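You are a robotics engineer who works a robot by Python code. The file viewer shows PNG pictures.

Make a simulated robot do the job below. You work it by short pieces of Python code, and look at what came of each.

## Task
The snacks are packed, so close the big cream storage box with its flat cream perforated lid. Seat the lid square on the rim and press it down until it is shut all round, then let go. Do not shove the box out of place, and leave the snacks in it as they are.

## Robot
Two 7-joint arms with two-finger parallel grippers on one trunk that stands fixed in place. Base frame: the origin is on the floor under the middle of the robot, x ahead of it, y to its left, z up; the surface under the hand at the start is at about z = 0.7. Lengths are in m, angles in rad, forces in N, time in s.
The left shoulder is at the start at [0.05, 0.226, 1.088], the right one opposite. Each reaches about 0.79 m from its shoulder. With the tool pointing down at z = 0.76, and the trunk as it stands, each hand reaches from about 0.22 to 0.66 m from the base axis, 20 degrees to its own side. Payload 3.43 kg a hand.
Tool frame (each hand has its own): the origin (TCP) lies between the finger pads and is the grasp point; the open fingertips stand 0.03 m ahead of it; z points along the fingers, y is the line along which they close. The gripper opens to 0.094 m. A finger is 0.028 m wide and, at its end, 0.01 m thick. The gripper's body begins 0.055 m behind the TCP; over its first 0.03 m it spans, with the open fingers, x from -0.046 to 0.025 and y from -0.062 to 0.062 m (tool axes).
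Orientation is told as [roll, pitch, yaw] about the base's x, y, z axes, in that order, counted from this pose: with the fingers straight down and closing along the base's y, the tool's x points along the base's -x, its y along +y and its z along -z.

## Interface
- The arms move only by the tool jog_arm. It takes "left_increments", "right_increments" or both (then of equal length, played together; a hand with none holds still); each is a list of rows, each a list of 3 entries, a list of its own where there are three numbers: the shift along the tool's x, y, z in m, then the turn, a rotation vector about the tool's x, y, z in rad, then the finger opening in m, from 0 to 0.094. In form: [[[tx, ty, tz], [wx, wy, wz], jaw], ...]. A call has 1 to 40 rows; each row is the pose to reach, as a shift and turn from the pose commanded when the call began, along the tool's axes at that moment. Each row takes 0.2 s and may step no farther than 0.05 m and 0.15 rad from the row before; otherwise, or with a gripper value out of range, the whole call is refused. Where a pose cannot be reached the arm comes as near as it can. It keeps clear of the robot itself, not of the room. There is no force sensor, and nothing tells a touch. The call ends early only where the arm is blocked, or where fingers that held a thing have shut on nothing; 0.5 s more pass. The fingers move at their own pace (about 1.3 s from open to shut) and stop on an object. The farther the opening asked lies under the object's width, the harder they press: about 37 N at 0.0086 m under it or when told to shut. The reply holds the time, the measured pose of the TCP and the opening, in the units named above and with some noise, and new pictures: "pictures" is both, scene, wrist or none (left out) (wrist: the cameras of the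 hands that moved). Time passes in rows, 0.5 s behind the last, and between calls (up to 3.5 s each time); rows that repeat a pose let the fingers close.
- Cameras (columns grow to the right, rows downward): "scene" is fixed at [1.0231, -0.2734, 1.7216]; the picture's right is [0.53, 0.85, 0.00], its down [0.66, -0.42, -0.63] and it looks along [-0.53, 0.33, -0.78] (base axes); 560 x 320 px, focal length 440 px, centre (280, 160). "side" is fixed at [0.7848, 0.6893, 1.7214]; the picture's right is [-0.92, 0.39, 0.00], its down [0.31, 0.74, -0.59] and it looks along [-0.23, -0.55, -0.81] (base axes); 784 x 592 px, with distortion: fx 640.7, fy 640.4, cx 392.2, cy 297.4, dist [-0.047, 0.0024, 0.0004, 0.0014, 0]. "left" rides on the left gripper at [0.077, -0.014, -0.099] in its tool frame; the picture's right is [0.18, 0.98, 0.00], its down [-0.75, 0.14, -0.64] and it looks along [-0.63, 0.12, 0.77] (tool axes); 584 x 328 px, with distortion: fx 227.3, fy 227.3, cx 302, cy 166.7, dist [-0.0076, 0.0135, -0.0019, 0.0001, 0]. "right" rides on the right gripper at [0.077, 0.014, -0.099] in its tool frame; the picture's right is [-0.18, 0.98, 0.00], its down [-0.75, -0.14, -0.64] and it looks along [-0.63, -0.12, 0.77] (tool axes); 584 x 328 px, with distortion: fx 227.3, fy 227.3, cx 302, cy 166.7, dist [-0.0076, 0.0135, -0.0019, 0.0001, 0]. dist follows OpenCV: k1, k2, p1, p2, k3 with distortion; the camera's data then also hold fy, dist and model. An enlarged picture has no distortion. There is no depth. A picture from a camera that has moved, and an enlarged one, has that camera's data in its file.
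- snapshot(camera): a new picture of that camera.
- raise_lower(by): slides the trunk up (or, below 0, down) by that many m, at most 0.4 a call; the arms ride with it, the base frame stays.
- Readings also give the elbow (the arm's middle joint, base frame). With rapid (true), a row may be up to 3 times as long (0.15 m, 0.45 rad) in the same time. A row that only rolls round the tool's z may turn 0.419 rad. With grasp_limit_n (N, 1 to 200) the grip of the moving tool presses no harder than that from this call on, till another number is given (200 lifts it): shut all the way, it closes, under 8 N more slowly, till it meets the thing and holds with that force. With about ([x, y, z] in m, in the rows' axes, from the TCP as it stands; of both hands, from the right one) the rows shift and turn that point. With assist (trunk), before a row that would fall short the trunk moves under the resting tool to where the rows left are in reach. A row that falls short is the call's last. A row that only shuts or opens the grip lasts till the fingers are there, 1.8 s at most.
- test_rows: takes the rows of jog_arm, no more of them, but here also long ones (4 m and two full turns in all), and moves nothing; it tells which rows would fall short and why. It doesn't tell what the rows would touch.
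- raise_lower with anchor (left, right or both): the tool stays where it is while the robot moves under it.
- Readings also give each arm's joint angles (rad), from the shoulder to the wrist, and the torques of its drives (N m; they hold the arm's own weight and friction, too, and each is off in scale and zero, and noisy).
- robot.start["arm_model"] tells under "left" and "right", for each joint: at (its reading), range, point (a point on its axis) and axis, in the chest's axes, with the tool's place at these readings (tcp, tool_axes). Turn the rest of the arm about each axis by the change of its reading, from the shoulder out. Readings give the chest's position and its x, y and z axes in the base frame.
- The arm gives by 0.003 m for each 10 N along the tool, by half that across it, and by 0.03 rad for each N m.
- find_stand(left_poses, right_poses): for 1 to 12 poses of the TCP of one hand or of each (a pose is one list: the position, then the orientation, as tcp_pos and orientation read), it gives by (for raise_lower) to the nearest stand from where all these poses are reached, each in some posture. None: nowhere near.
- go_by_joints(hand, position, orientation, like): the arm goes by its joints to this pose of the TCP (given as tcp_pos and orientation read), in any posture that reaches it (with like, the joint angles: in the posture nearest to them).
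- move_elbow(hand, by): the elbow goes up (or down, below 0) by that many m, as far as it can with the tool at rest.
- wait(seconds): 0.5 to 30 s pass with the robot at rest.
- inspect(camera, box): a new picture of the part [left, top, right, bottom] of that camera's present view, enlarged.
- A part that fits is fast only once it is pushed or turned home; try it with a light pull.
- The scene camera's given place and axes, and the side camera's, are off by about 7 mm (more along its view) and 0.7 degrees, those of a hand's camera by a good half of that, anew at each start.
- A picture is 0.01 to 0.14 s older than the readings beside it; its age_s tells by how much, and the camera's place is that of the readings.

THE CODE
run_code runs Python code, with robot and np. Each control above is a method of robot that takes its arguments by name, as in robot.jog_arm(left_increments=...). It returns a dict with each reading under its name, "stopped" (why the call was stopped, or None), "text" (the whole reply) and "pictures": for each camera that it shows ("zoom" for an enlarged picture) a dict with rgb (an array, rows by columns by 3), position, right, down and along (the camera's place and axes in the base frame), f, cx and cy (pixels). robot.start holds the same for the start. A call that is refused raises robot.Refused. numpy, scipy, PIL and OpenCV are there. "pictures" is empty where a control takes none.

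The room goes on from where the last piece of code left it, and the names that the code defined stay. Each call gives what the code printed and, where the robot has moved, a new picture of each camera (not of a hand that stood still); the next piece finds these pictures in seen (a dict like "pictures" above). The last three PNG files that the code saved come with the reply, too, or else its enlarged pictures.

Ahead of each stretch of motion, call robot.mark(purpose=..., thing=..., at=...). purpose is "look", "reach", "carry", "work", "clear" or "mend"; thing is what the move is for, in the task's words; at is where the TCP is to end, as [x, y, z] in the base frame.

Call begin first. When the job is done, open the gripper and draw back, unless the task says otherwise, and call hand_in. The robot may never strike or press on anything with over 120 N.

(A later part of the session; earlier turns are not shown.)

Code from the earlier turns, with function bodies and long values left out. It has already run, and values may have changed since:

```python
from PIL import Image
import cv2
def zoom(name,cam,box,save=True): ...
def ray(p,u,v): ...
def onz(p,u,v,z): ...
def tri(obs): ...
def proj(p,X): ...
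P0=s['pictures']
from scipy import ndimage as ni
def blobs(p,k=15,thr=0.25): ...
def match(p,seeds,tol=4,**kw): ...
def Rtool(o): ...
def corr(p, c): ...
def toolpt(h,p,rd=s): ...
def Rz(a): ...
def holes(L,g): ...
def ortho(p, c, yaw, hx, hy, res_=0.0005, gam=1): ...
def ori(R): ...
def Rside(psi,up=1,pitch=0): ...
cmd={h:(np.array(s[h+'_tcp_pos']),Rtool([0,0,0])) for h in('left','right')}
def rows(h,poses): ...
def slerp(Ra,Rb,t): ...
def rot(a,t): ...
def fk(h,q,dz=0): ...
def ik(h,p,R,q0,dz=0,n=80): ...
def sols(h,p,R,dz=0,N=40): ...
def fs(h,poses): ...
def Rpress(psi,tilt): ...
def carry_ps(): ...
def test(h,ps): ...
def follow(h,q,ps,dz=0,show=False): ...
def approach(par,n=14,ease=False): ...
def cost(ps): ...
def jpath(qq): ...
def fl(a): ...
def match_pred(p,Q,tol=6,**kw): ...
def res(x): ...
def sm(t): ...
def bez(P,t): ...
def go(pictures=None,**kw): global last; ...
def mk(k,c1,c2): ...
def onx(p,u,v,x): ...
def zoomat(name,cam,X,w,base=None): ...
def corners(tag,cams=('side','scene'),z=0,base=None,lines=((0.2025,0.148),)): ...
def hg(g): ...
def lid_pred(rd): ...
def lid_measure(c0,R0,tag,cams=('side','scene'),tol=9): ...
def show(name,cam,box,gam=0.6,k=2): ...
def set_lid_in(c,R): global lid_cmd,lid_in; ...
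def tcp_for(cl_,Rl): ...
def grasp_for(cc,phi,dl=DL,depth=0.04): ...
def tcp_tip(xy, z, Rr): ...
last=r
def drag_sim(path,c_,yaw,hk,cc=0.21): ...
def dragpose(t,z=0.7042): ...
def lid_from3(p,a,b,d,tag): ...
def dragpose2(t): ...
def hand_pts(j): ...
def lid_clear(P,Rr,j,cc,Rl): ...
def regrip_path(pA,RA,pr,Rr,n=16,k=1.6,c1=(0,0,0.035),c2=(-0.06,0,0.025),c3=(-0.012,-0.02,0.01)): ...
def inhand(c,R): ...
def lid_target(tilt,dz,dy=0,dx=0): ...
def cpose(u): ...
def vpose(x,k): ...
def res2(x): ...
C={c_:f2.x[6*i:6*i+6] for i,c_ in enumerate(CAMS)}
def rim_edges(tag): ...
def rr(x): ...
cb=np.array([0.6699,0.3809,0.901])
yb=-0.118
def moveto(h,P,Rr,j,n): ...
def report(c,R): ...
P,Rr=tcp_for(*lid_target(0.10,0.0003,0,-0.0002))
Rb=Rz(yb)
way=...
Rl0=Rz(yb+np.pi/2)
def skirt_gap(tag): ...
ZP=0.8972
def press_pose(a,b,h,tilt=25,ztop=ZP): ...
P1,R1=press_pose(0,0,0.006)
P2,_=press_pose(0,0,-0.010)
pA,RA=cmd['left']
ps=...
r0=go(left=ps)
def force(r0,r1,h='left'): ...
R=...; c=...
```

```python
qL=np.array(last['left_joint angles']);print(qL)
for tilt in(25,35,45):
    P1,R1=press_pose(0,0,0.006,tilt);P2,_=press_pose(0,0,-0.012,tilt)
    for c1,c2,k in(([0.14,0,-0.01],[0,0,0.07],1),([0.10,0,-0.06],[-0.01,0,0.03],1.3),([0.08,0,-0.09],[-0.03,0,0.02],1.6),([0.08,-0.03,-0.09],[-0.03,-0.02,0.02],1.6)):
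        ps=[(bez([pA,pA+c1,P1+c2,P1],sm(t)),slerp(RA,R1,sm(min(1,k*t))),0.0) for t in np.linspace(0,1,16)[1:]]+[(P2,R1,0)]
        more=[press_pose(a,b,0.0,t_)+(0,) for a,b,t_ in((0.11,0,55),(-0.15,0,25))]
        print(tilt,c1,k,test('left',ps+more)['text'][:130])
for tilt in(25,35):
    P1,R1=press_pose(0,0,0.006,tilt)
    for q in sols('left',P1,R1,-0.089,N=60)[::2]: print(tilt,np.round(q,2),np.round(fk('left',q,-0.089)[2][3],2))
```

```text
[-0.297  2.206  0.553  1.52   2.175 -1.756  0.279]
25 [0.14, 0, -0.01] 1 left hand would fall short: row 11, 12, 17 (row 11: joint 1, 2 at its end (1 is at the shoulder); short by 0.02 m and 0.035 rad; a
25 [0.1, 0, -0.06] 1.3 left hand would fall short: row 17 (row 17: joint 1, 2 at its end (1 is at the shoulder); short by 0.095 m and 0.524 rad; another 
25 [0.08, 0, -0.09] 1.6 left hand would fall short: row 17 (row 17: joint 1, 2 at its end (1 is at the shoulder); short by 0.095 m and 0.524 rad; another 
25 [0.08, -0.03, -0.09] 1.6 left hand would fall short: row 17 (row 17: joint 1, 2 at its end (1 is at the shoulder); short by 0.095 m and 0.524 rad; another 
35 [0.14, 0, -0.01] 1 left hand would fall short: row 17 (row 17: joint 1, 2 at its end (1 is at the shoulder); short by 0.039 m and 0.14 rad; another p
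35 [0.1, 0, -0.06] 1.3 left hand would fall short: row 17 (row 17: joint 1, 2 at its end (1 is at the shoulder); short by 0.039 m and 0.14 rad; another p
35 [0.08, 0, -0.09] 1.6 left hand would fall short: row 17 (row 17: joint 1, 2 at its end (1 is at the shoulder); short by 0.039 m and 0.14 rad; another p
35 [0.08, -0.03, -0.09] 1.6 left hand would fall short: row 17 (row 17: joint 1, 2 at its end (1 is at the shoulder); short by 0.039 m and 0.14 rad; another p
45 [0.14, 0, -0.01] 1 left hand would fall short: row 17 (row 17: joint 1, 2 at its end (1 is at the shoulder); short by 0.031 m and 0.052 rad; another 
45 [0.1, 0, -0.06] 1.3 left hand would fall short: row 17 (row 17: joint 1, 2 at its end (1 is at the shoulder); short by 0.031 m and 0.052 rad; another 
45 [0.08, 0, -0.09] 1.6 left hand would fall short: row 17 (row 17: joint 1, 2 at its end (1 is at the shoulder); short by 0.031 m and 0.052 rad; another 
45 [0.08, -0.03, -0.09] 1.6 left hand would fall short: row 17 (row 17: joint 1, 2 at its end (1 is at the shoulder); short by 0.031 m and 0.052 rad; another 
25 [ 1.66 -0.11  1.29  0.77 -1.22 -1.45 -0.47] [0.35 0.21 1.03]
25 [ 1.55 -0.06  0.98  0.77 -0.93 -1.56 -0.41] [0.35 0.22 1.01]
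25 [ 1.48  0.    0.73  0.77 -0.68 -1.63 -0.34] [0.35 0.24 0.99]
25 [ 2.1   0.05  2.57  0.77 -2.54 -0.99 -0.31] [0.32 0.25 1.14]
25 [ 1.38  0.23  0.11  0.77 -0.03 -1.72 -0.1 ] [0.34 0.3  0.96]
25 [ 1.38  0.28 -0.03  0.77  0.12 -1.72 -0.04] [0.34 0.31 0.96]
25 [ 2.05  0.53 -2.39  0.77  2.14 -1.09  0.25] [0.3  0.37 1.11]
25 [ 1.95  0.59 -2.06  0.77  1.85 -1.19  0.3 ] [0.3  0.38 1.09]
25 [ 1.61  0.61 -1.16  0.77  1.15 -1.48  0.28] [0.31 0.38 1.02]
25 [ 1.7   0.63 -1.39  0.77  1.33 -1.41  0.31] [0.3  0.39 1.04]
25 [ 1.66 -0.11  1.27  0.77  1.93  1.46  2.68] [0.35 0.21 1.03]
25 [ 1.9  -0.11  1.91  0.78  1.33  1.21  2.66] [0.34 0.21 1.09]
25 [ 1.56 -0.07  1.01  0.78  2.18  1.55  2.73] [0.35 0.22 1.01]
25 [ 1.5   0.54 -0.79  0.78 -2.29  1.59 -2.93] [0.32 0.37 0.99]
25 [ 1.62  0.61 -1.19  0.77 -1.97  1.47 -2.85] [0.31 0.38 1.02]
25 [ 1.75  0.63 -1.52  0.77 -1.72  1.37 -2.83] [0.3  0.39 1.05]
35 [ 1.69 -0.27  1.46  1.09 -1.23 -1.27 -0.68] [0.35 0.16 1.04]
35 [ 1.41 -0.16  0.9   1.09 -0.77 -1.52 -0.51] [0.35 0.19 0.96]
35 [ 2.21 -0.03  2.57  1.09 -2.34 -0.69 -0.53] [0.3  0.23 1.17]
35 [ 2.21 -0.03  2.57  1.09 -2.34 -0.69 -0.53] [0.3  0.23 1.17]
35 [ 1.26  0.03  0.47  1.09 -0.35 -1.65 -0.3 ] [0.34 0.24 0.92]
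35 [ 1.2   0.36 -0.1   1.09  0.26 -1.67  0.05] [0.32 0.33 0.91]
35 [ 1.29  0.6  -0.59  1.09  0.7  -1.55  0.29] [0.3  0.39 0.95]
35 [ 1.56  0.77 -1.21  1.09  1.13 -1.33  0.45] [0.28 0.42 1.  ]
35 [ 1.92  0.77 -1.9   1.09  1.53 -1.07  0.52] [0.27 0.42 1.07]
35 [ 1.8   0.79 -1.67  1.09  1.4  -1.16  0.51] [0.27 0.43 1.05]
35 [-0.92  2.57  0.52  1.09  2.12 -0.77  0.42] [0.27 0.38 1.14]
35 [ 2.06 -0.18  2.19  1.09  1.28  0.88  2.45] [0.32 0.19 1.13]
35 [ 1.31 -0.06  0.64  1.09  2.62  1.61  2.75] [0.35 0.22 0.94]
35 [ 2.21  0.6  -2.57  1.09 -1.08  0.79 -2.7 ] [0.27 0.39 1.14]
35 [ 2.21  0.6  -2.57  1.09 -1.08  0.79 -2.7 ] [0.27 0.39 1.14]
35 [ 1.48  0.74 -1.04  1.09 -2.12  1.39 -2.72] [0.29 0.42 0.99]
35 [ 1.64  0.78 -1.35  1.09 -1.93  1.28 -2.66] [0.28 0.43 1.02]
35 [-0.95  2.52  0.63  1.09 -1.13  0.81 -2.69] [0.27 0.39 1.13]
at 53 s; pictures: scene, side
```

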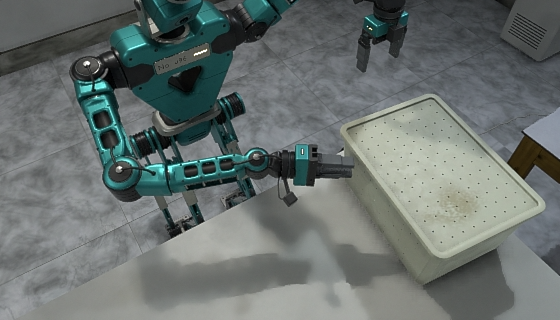

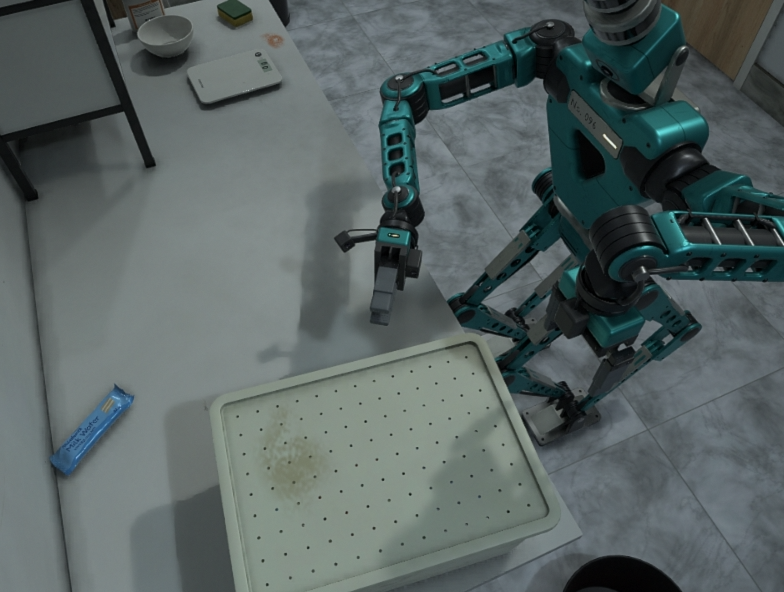

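```python
P1,R1=press_pose(0,0,0.06,27)
for like in([1.9,0.55,-1.7,0.8,1.55,-1.3,0.3],[1.7,0.55,-1.2,0.8,1.2,-1.4,0.3]):
    qq,ok=ik('left',P1,R1,like,-0.089);print(qq,ok,P1)
    for t in np.linspace(0,1,9):
        P,Rr,pts,_=fk('left',qL+(qq-qL)*t,-0.089);print(np.round(P,3),np.round(Rr[:,2],2),np.round(pts[3],2),round(np.linalg.norm(P-(pA+(P1-pA)*t)),3))
```

```text
[ 1.908   0.5981 -1.7017  0.7192  1.5756 -1.3672  0.2885] True [0.6681 0.3806 0.9894]
[0.402 0.401 1.05 ] [-0.  0. -1.] [0.12 0.46 1.17] 0.0
[0.38  0.503 1.036] [ 0.15 -0.11 -0.98] [0.07 0.5  1.13] 0.119
[0.367 0.569 0.982] [ 0.26 -0.23 -0.94] [0.05 0.52 1.07] 0.208
[0.383 0.589 0.91 ] [ 0.31 -0.33 -0.89] [0.06 0.53 1.01] 0.257
[0.431 0.566 0.849] [ 0.31 -0.41 -0.86] [0.11 0.52 0.97] 0.266
[0.497 0.516 0.82 ] [ 0.28 -0.43 -0.86] [0.17 0.5  0.95] 0.242
[0.566 0.458 0.832] [ 0.27 -0.36 -0.89] [0.23 0.47 0.97] 0.191
[0.626 0.41  0.888] [ 0.32 -0.18 -0.93] [0.28 0.43 1.02] 0.113
[0.668 0.381 0.989] [ 0.45  0.08 -0.89] [0.3  0.38 1.08] 0.0
[ 1.7398  0.5827 -1.2241  0.7188  1.197  -1.5098  0.2613] True [0.6681 0.3806 0.9894]
[0.402 0.401 1.05 ] [-0.  0. -1.] [0.12 0.46 1.17] 0.0
[0.382 0.504 1.045] [ 0.16 -0.07 -0.98] [0.07 0.5  1.13] 0.118
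[0.368 0.576 1.001] [ 0.27 -0.15 -0.95] [0.05 0.52 1.07] 0.209
[0.379 0.607 0.935] [ 0.33 -0.23 -0.92] [0.07 0.53 1.01] 0.263
[0.422 0.597 0.875] [ 0.34 -0.29 -0.89] [0.1  0.52 0.97] 0.276
[0.487 0.555 0.843] [ 0.33 -0.32 -0.89] [0.16 0.5  0.94] 0.252
[0.559 0.496 0.85 ] [ 0.31 -0.27 -0.91] [0.22 0.47 0.95] 0.195
[0.623 0.435 0.899] [ 0.35 -0.14 -0.93] [0.28 0.43 0.99] 0.112
[0.668 0.381 0.989] [ 0.45  0.08 -0.89] [0.31 0.38 1.05] 0.0
at 53 s; pictures: none, as the robot has not moved
```

```python
P1,R1=press_pose(0,0,0.006,36);P2,_=press_pose(0,0,-0.010,36)
robot.mark(purpose='reach',thing='flat cream perforated lid',at=fl(P1))
ps=[(bez([pA,pA+[0.11,0,-0.035],P1+[-0.01,0,0.05],P1],sm(t)),slerp(RA,R1,sm(min(1,1.2*t))),0.094*max(0,1-1.5*t)) for t in np.linspace(0,1,16)[1:]]
r0=go(left=ps)
if r0 and not r0['stopped']:
    robot.mark(purpose='work',thing='flat cream perforated lid',at=fl(P2))
    r1=go(left=moveto('left',P2,R1,0.0,5));print('force',force(r0,r1))
    c,R=lid_measure(cb+[0,0,-0.0038],Rl0,'pr1');report(c,R);skirt_gap('sk1')
```

```text
left [0.662, 0.3806, 0.9351] err [-0.0012  0.0009  0.0004] [-0.0009  0.0002  0.    ] open 0.0001 
 q [-0.946, 2.499, 0.648, 1.121, 1.958, -0.803, 0.487] tau [14.73, 4.12, 4.3, -3.91, -0.13, 0.6, 0.0] elbow [0.2641, 0.3985, 1.129]
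stopped None clock 56.6 chest [-0.0003, -0.0008, 0.9994]
left [0.6636, 0.3798, 0.9299] err [-0.0024 -0.0004  0.0112] [ 0.0006 -0.0128  0.0024] open 0.0001 
 q [-0.963, 2.501, 0.646, 1.119, 1.948, -0.778, 0.496] tau [5.97, 3.44, 0.96, 0.2, 0.38, 0.12, 0.17] elbow [0.265, 0.396, 1.1294]
stopped None clock 57.8 chest [-0.0014, -0.0005, 0.9984]
force [  3.4003  -0.9698 -14.6031]
pred offset [-1.1399 -0.0176]
94 0.15392751664104146
pred offset [0.0016 0.5166]
93 0.13879122608255934
['side'] d [ 0.0007 -0.0005 -0.0002 -0.0001 -0.0002  0.0017] rms 0.15 | box frame [ 0.0007 -0.0004 -0.004 ] [-0.0001 -0.0002  0.0017]
['scene'] d [ 0.0007 -0.0009  0.0003  0.0003  0.0016  0.0023] rms 0.14 | box frame [ 0.0008 -0.0008 -0.0035] [0.0001 0.0017 0.0023]
['side', 'scene'] d [ 0.0006 -0.0005 -0.0002  0.0001  0.0005  0.0015] rms 0.17 | box frame [ 0.0007 -0.0004 -0.004 ] [0.     0.0005 0.0015]
centre [ 0.0007 -0.0004 -0.004 ] hinge [ 0.0005  0.1441 -0.004 ] rot [0.     0.0005 0.0015]
corner z (near-right, near-left, far-right, far-left) [np.float64(-3.9), np.float64(-3.9), np.float64(-4.1), np.float64(-4.1)]
skirt bottom z [892.9  892.91 892.92 892.92 892.93 892.94 892.94] holes z [854.78]
at 58 s; pictures: scene, left, side, pr1_side.png, pr1_scene.png, sk1.png
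```

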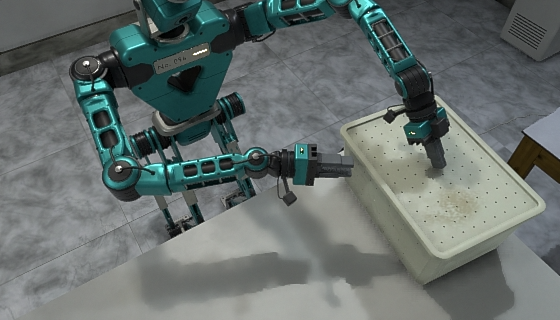

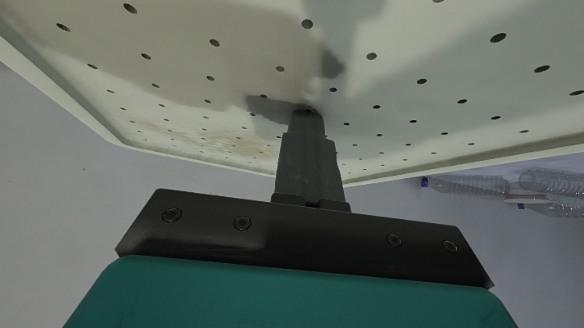

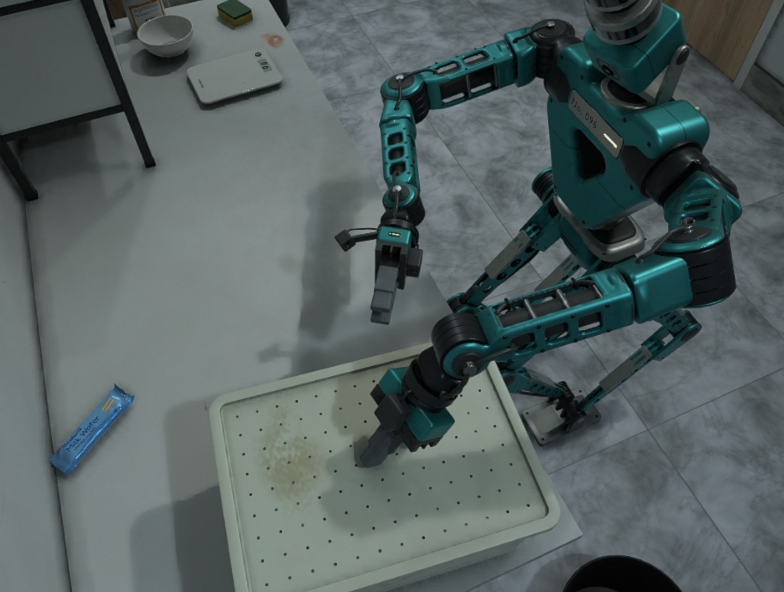

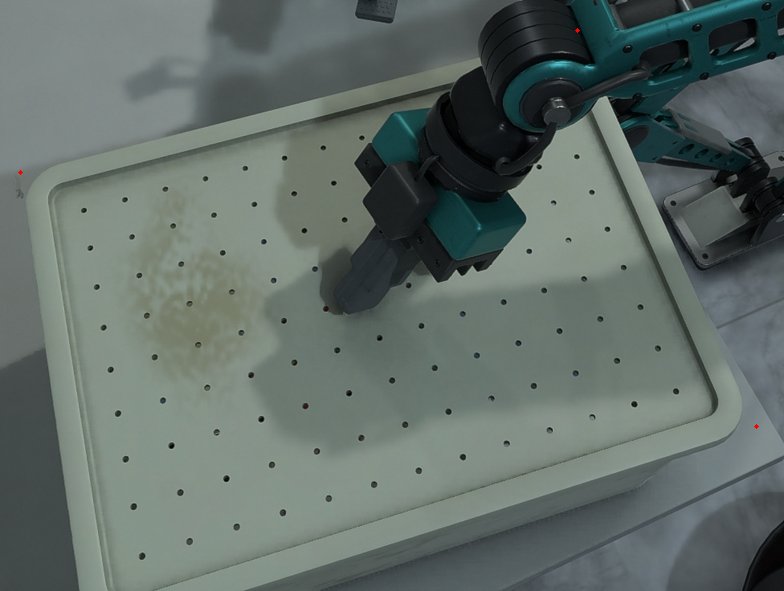

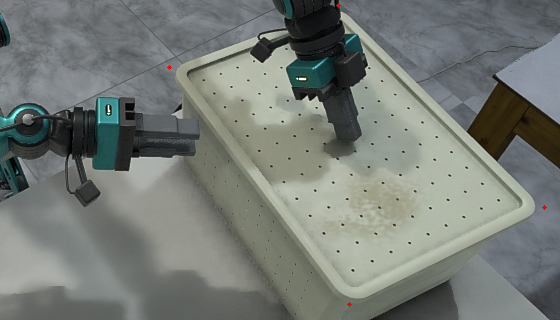

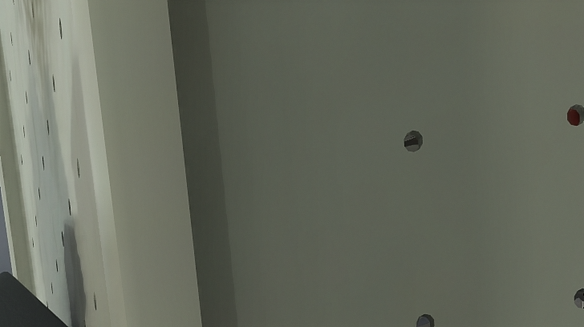

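```python
P3=P2+[0.0005,0,-0.011]
robot.mark(purpose='work',thing='flat cream perforated lid',at=fl(P3))
r2=go(left=moveto('left',P3,R1,0.0,4));print('force',force(r0,r2))
c,R=lid_measure(cb+[0,0,-0.0038],Rl0,'pr2');report(c,R);skirt_gap('sk2')
```

```text
left [0.6626, 0.3797, 0.9303] err [-0.0039 -0.0005  0.0226] [ 0.0006 -0.0219  0.0002] open 0.0001 
 q [-0.965, 2.498, 0.644, 1.124, 1.941, -0.764, 0.506] tau [-1.44, 3.74, -1.75, 2.87, 0.83, -0.16, 0.22] elbow [0.2634, 0.3973, 1.1251]
stopped None clock 58.7 chest [-0.003, -0.0014, 0.9991]
force [ 10.14    -1.7741 -27.4603]
pred offset [-0.4811 -0.0321]
93 0.1425222714068394
pred offset [-0.5606  0.7627]
92 0.07585038129216572
['side'] d [ 0.0002 -0.0006 -0.0012 -0.0001 -0.0004  0.0017] rms 0.14 | box frame [ 0.0003 -0.0006 -0.005 ] [-0.0001 -0.0004  0.0017]
['scene'] d [ 0.0002 -0.0009 -0.0008  0.0004  0.0007  0.0017] rms 0.08 | box frame [ 0.0003 -0.0009 -0.0046] [0.0003 0.0007 0.0017]
['side', 'scene'] d [ 0.0002 -0.0007 -0.0012  0.      0.0002  0.0015] rms 0.13 | box frame [ 0.0002 -0.0006 -0.005 ] [0.     0.0002 0.0015]
centre [ 0.0002 -0.0006 -0.005 ] hinge [ 0.      0.1439 -0.005 ] rot [0.     0.0002 0.0015]
corner z (near-right, near-left, far-right, far-left) [np.float64(-4.9), np.float64(-4.9), np.float64(-5.0), np.float64(-5.0)]
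skirt bottom z [891.8  891.81 891.83 891.83 891.84 891.86 891.85] holes z [854.37]
at 59 s; pictures: scene, side, pr2_side.png, pr2_scene.png, sk2.png
```

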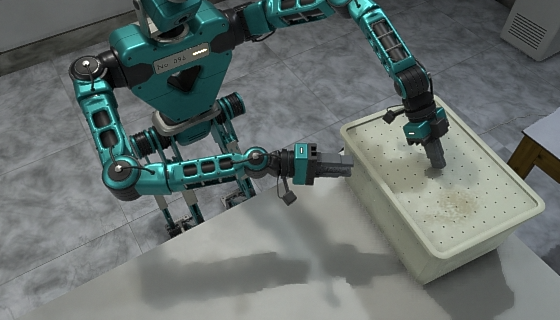

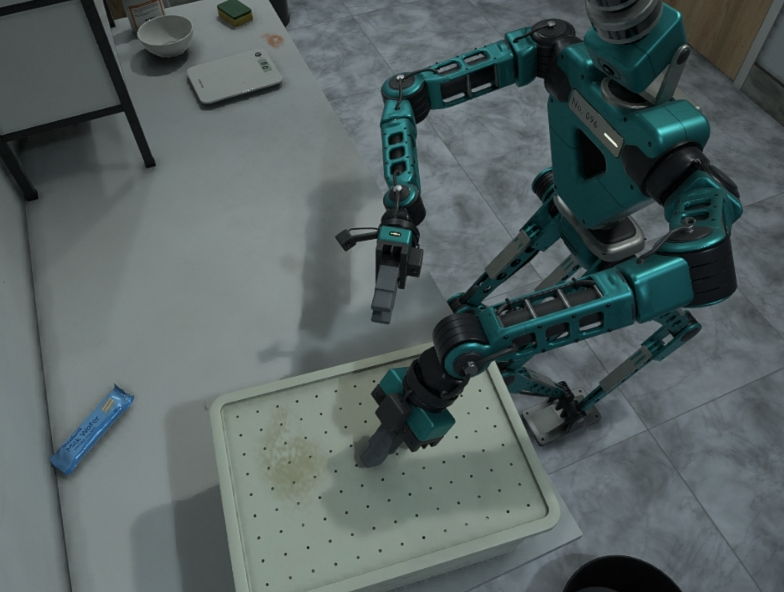

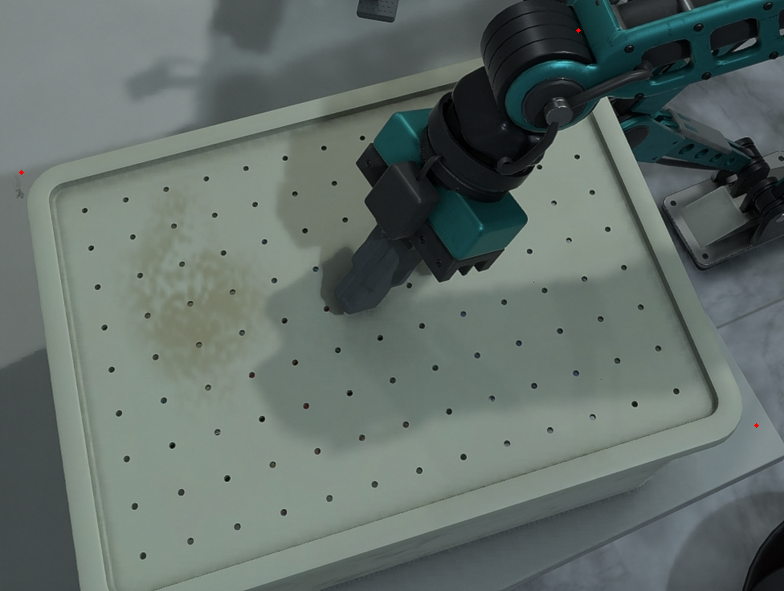

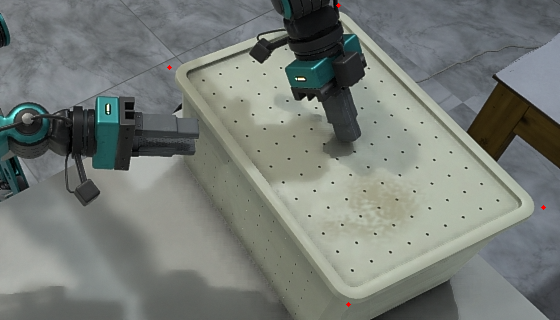

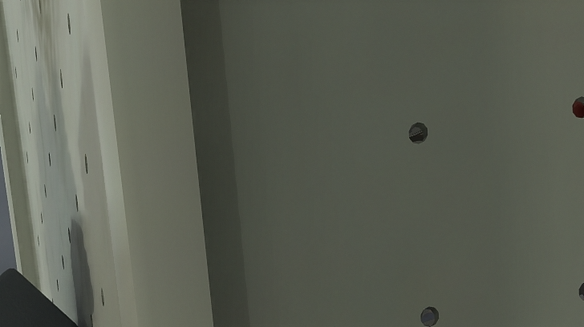

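```python
P4=P3+[-0.001,0,-0.011]
robot.mark(purpose='work',thing='flat cream perforated lid',at=fl(P4))
r3=go(left=moveto('left',P4,R1,0.0,4));print('force',force(r0,r3))
c,R=lid_measure(cb+[0,0,-0.0038],Rl0,'pr3');report(c,R);skirt_gap('sk3')
```

```text
left [0.6623, 0.3794, 0.9304] err [-0.0032 -0.0008  0.0337] [ 0.0064 -0.0412  0.001 ] open 0.0001 
 q [-0.96, 2.494, 0.632, 1.147, 1.915, -0.735, 0.534] tau [-9.81, 3.03, -5.46, 7.32, 1.88, -1.82, 0.25] elbow [0.2665, 0.4002, 1.1308]
stopped None clock 59.7 chest [-0.0041, -0.0012, 0.9981]
force [  7.8421  -3.2917 -40.4603]
pred offset [-0.6061 -0.0012]
94 0.16692985549630374
pred offset [-0.5464  0.7954]
91 0.11505430892095178
['side'] d [ 0.0002 -0.0007 -0.0012  0.0001 -0.0004  0.0016] rms 0.17 | box frame [ 0.0003 -0.0006 -0.005 ] [ 0.0001 -0.0004  0.0016]
['scene'] d [ 0.0003 -0.001  -0.0009 -0.0003  0.0002  0.0015] rms 0.12 | box frame [ 0.0004 -0.0009 -0.0047] [-0.0003  0.0001  0.0015]
['side', 'scene'] d [ 0.0002 -0.0007 -0.0012 -0.0001  0.0001  0.0015] rms 0.15 | box frame [ 0.0003 -0.0007 -0.005 ] [-0.0002  0.0001  0.0015]
centre [ 0.0003 -0.0007 -0.005 ] hinge [ 0.0001  0.1438 -0.005 ] rot [-0.0002  0.0001  0.0015]
corner z (near-right, near-left, far-right, far-left) [np.float64(-5.0), np.float64(-5.0), np.float64(-5.0), np.float64(-5.1)]
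skirt bottom z [891.78 891.77 891.78 891.78 891.78 891.79 891.79] holes z [854.45 854.34]
at 60 s; pictures: scene, side, pr3_side.png, pr3_scene.png, sk3.png
```

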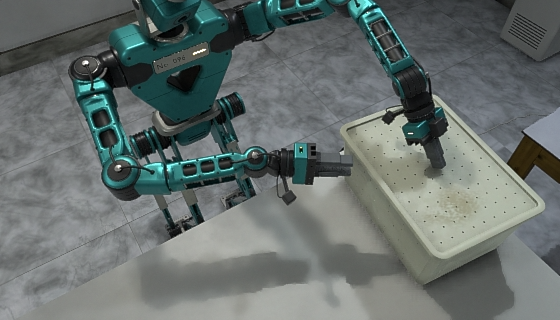

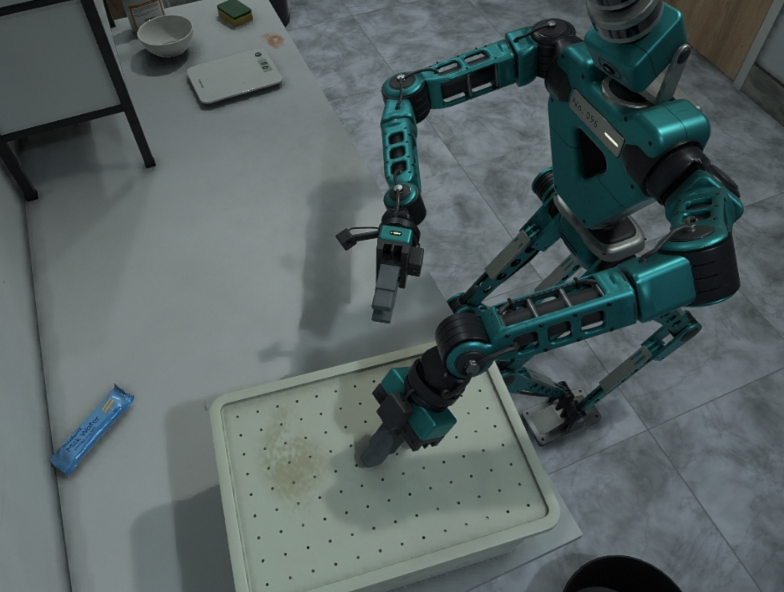

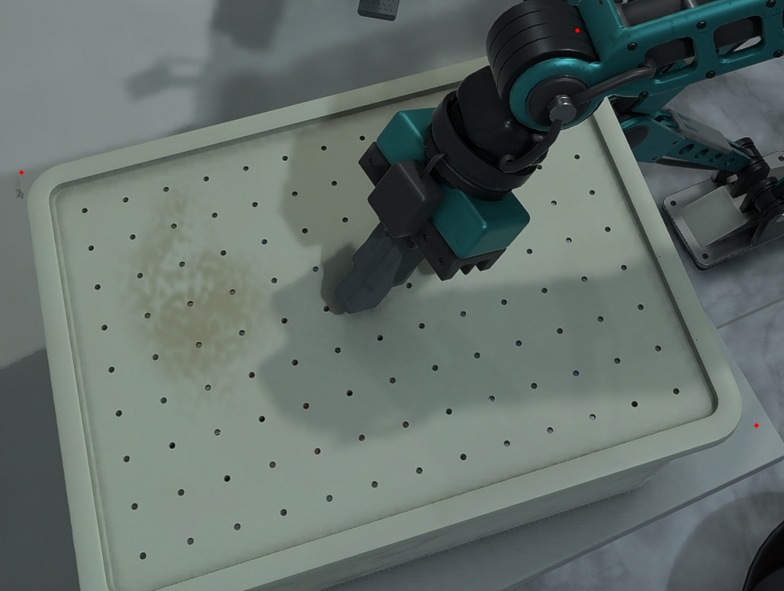

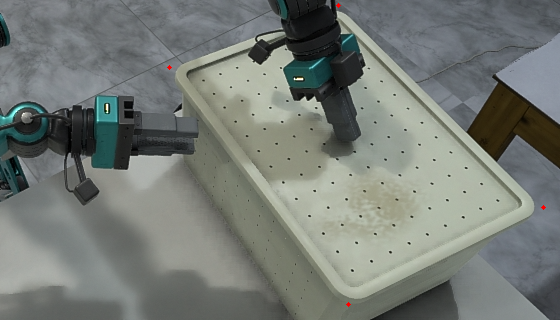

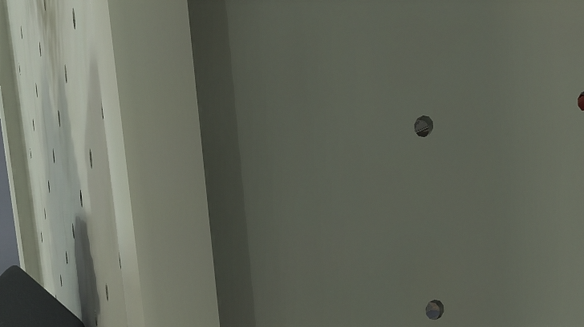

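```python
P5=P1+[-0.004,0,0.018]
robot.mark(purpose='clear',thing='flat cream perforated lid',at=[0.52,0.39,1.05])
r4=go(left=moveto('left',P5,R1,0.0,6))
c,R=lid_measure(cb+[0,0,-0.0038],Rl0,'pr4');report(c,R);skirt_gap('sk4')
```

```text
left [0.66, 0.3817, 0.9531] err [0.0008 0.002  0.0004] [-0.0028  0.0019 -0.0012] open 0.0001 
 q [-0.922, 2.496, 0.665, 1.112, 1.965, -0.843, 0.471] tau [14.79, 4.18, 4.68, -3.35, -0.13, 0.56, 0.06] elbow [0.2591, 0.3991, 1.136]
stopped None clock 61.2 chest [-0.0015, 0.0005, 0.9984]
pred offset [-0.6187 -0.0922]
98 0.17421988478896724
pred offset [-0.5296  0.7597]
98 0.07418506384660319
['side'] d [ 0.0002 -0.0007 -0.0012 -0.     -0.0006  0.0018] rms 0.17 | box frame [ 0.0003 -0.0006 -0.005 ] [ 0.     -0.0006  0.0018]
['scene'] d [ 0.0002 -0.0009 -0.0008  0.0007  0.0007  0.0016] rms 0.07 | box frame [ 0.0003 -0.0009 -0.0046] [0.0006 0.0008 0.0016]
['side', 'scene'] d [ 0.0002 -0.0007 -0.0012  0.0002  0.0002  0.0015] rms 0.15 | box frame [ 0.0003 -0.0007 -0.005 ] [0.0001 0.0003 0.0015]
centre [ 0.0003 -0.0007 -0.005 ] hinge [ 0.0001  0.1438 -0.0049] rot [0.0001 0.0003 0.0015]
corner z (near-right, near-left, far-right, far-left) [np.float64(-4.9), np.float64(-4.9), np.float64(-5.0), np.float64(-5.0)]
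skirt bottom z [892.5  892.52 892.51 892.51 892.51 892.53 892.52] holes z [830.27 855.25]
at 61 s; pictures: scene, right, left, side, pr4_side.png, pr4_scene.png, sk4.png
```

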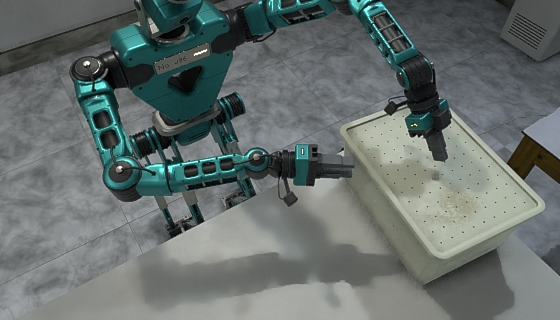

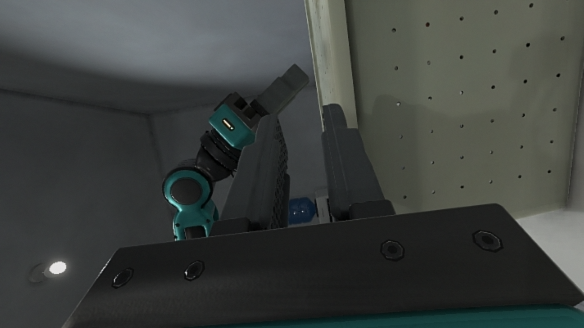

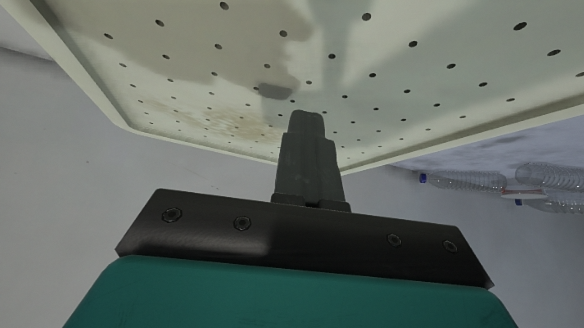

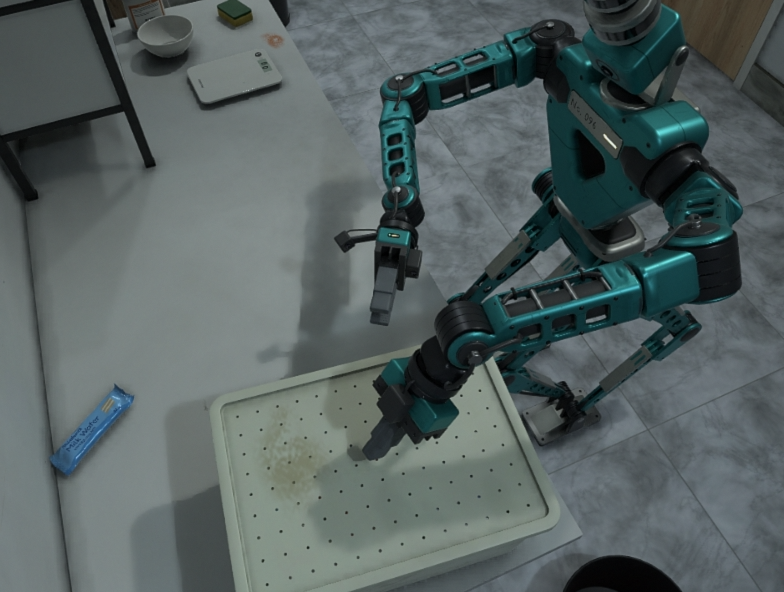

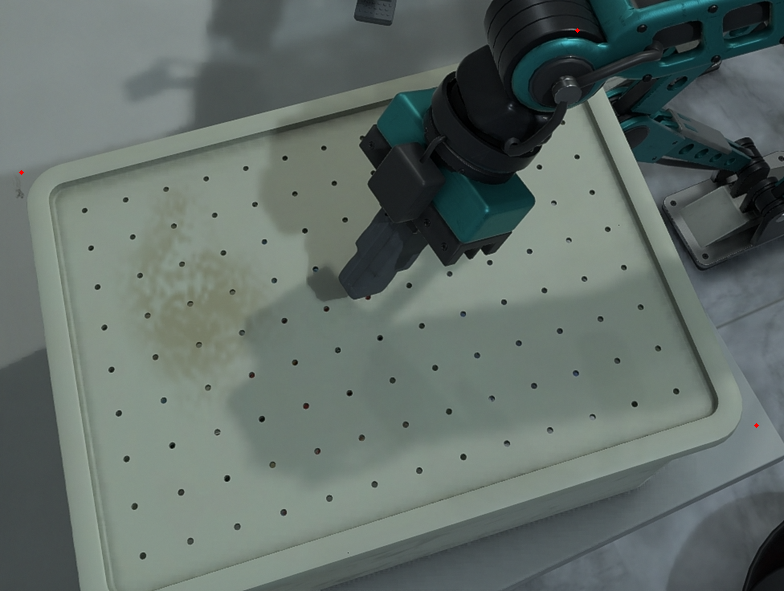

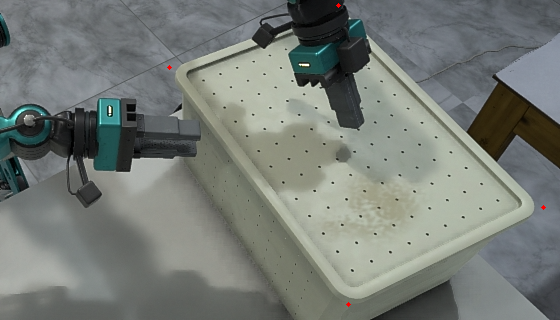

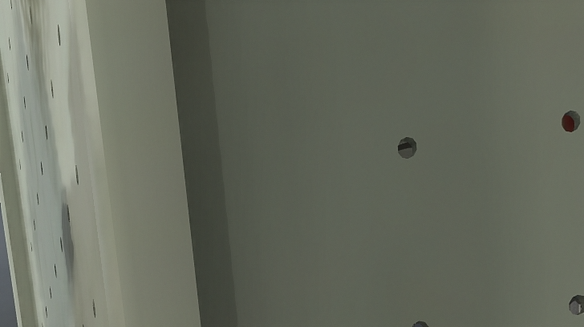

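```python
pl0,RL=cmd['left'];pr0,RR=cmd['right']
PL=np.array([0.52,0.39,1.05]);PR=np.array([0.53,0.04,0.96]);RR2=Rz(-0.3)@RR
robot.mark(purpose='clear',thing='big cream storage box',at=fl(PL))
ts=np.linspace(0,1,11)[1:]
go(left=[(bez([pl0,pl0+[-0.04,0,0.06],PL],sm(t)),RL,0.094*min(1,1.3*t)) for t in ts],
   right=[(pr0+(PR-pr0)*sm(t),slerp(RR,RR2,sm(t)),0.024+0.07*t) for t in ts])
c,R=lid_measure(cb+[0,0,-0.0038],Rl0,'end');report(c,R)
now=robot.snapshot(camera='side')['pictures']['side']
def wafer(p):
    im=p['rgb'].astype(int);m=(im[...,2]-im[...,0]>35);m[:360]=0;m[490:]=0;m[:,180:]=0
    m=ni.binary_fill_holes(ni.binary_closing(m,iterations=3));v,u=np.nonzero(m);pc=corr(p,C['side'])
    X=np.array([onz(pc,a,b,0.706)[:2] for a,b in zip(u[::3],v[::3])]);w,e=np.linalg.eigh(np.cov(X.T))
    return X.mean(0),np.degrees(np.arctan(e[1,1]/e[0,1]))
w0,w1=wafer(P0['side']),wafer(now);print(w0,w1,np.linalg.norm(w1[0]-w0[0]))
sc=robot.snapshot(camera='scene')['pictures']['scene']
Image.fromarray(np.hstack([cv2.resize(p['rgb'][80:300,330:560],None,fx=3,fy=3,interpolation=cv2.INTER_CUBIC) for p in(P0['scene'],sc)])).save('cmp.png')
```

```text
left [0.5182, 0.3908, 1.0478] err [-0.0018  0.0008 -0.0022] [ 0.0049 -0.0049 -0.0015] open 0.0937 
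 q [-0.365, 2.192, 0.586, 1.641, 1.799, -1.126, 0.625] tau [9.38, 8.07, 5.73, -3.15, -0.19, 0.49, 0.06] elbow [0.131, 0.4647, 1.1654]
right [0.5307, 0.0393, 0.9598] err [ 0.0007 -0.0007 -0.0002] [ 0.0023 -0.0014  0.0065] open 0.0941 
 q [1.299, 0.538, -1.368, 1.962, 0.045, -0.716, -0.302] tau [12.18, 0.92, 7.13, 0.16, -0.63, 0.21, -0.1] elbow [0.3121, -0.3652, 0.9297]
stopped None clock 63.6 chest [-0.0014, 0.0005, 0.9984]
pred offset [-0.7011 -0.0571]
117 0.1650991824807816
pred offset [-0.5546  0.7535]
117 0.06424394205978307
['side'] d [ 0.0002 -0.0007 -0.0012  0.0001 -0.0004  0.0017] rms 0.17 | box frame [ 0.0003 -0.0007 -0.005 ] [ 0.0001 -0.0004  0.0017]
['scene'] d [ 0.0002 -0.0009 -0.0009  0.0007  0.0008  0.0016] rms 0.06 | box frame [ 0.0003 -0.0009 -0.0047] [0.0006 0.0008 0.0016]
['side', 'scene'] d [ 0.0002 -0.0007 -0.0011  0.0005  0.0003  0.0015] rms 0.14 | box frame [ 0.0003 -0.0007 -0.0049] [0.0005 0.0004 0.0015]
centre [ 0.0003 -0.0007 -0.0049] hinge [ 0.0001  0.1438 -0.0049] rot [0.0005 0.0004 0.0015]
corner z (near-right, near-left, far-right, far-left) [np.float64(-4.9), np.float64(-4.8), np.float64(-5.1), np.float64(-4.9)]
(array([1.0499, 0.0588]), np.float64(28.004764329260826)) (array([1.0759, 0.0688]), np.float64(37.74348675551357)) 0.02793637928531098
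at 64 s; pictures: scene, right, left, side, end_side.png, end_scene.png, cmp.png
```

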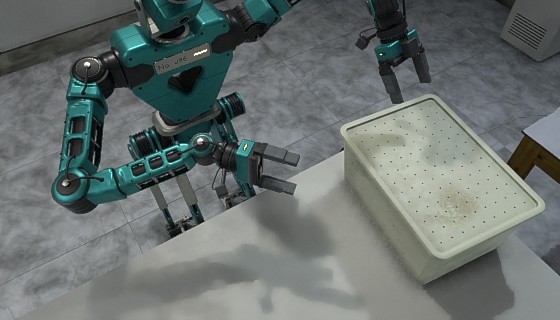

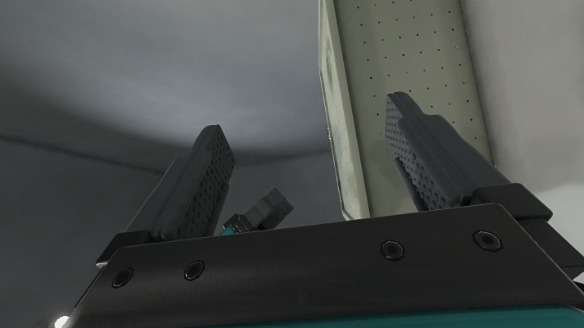

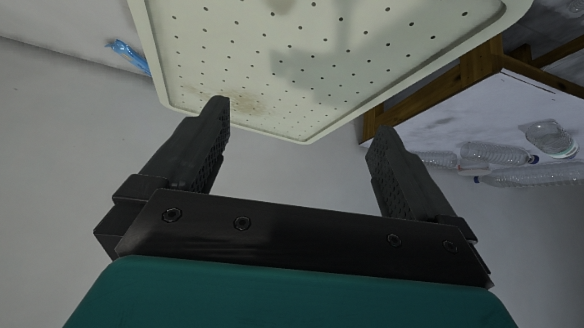

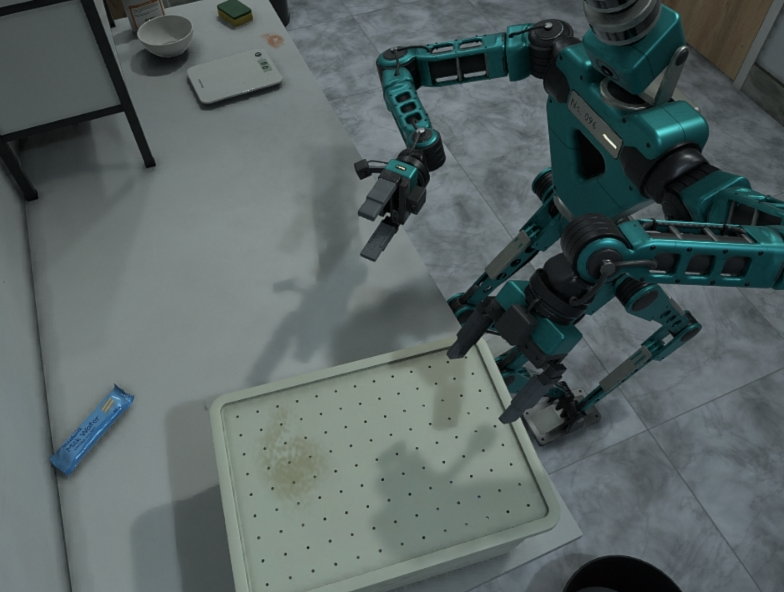

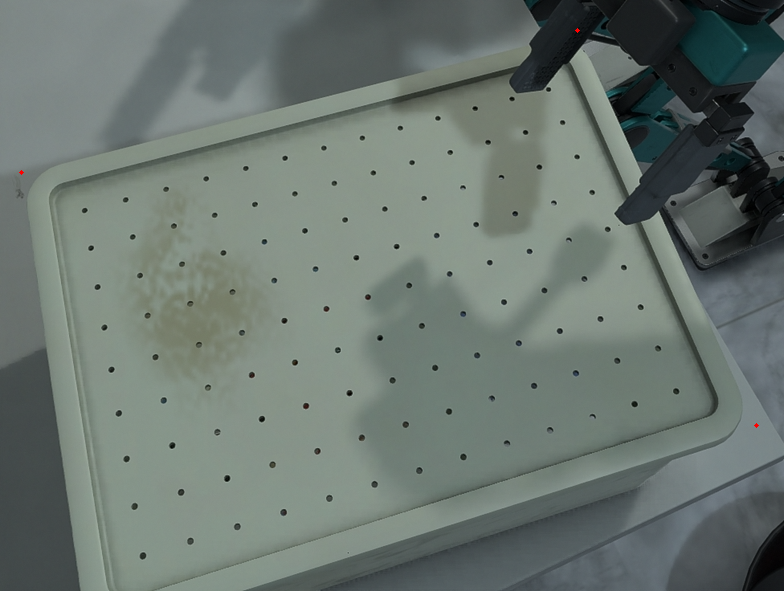

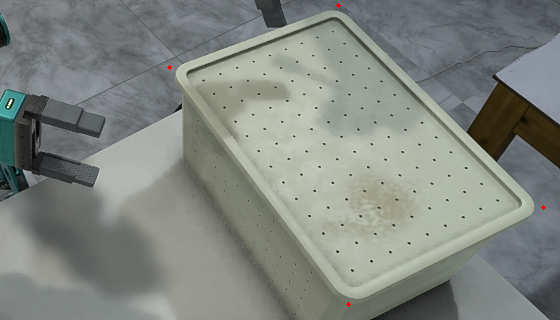

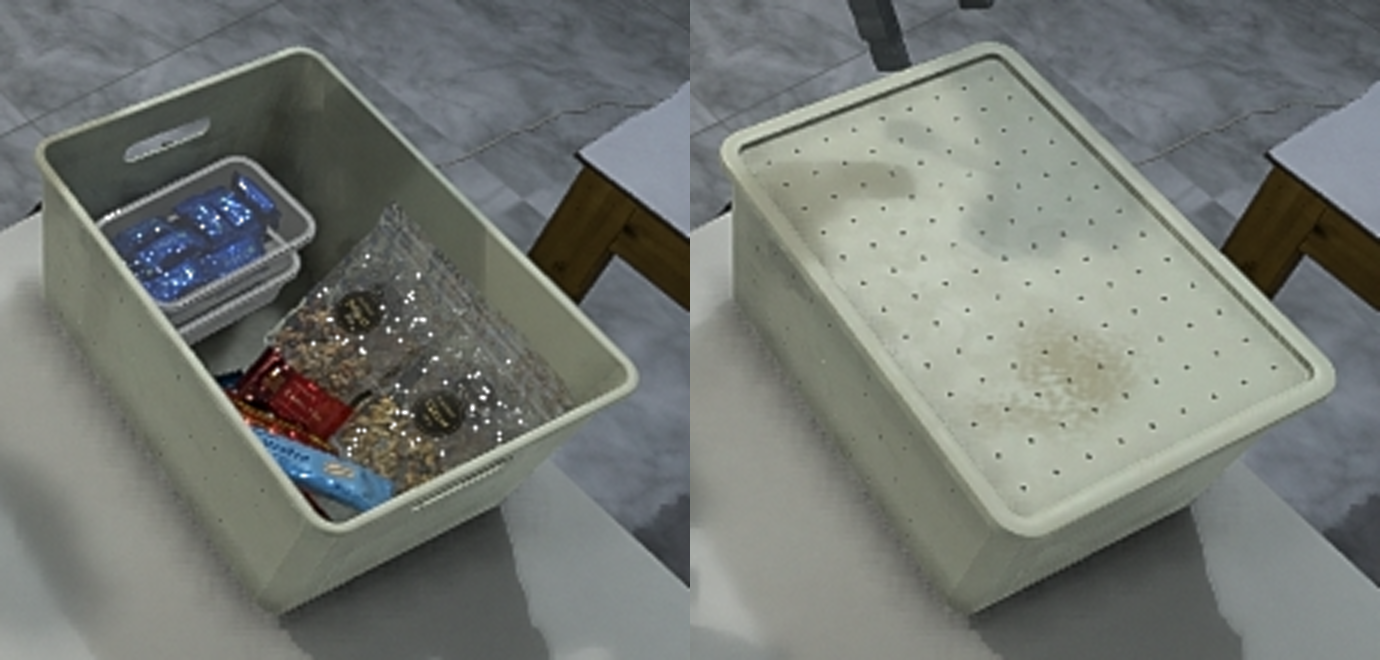

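Request:
hand_in()

```text
Handed in.
```

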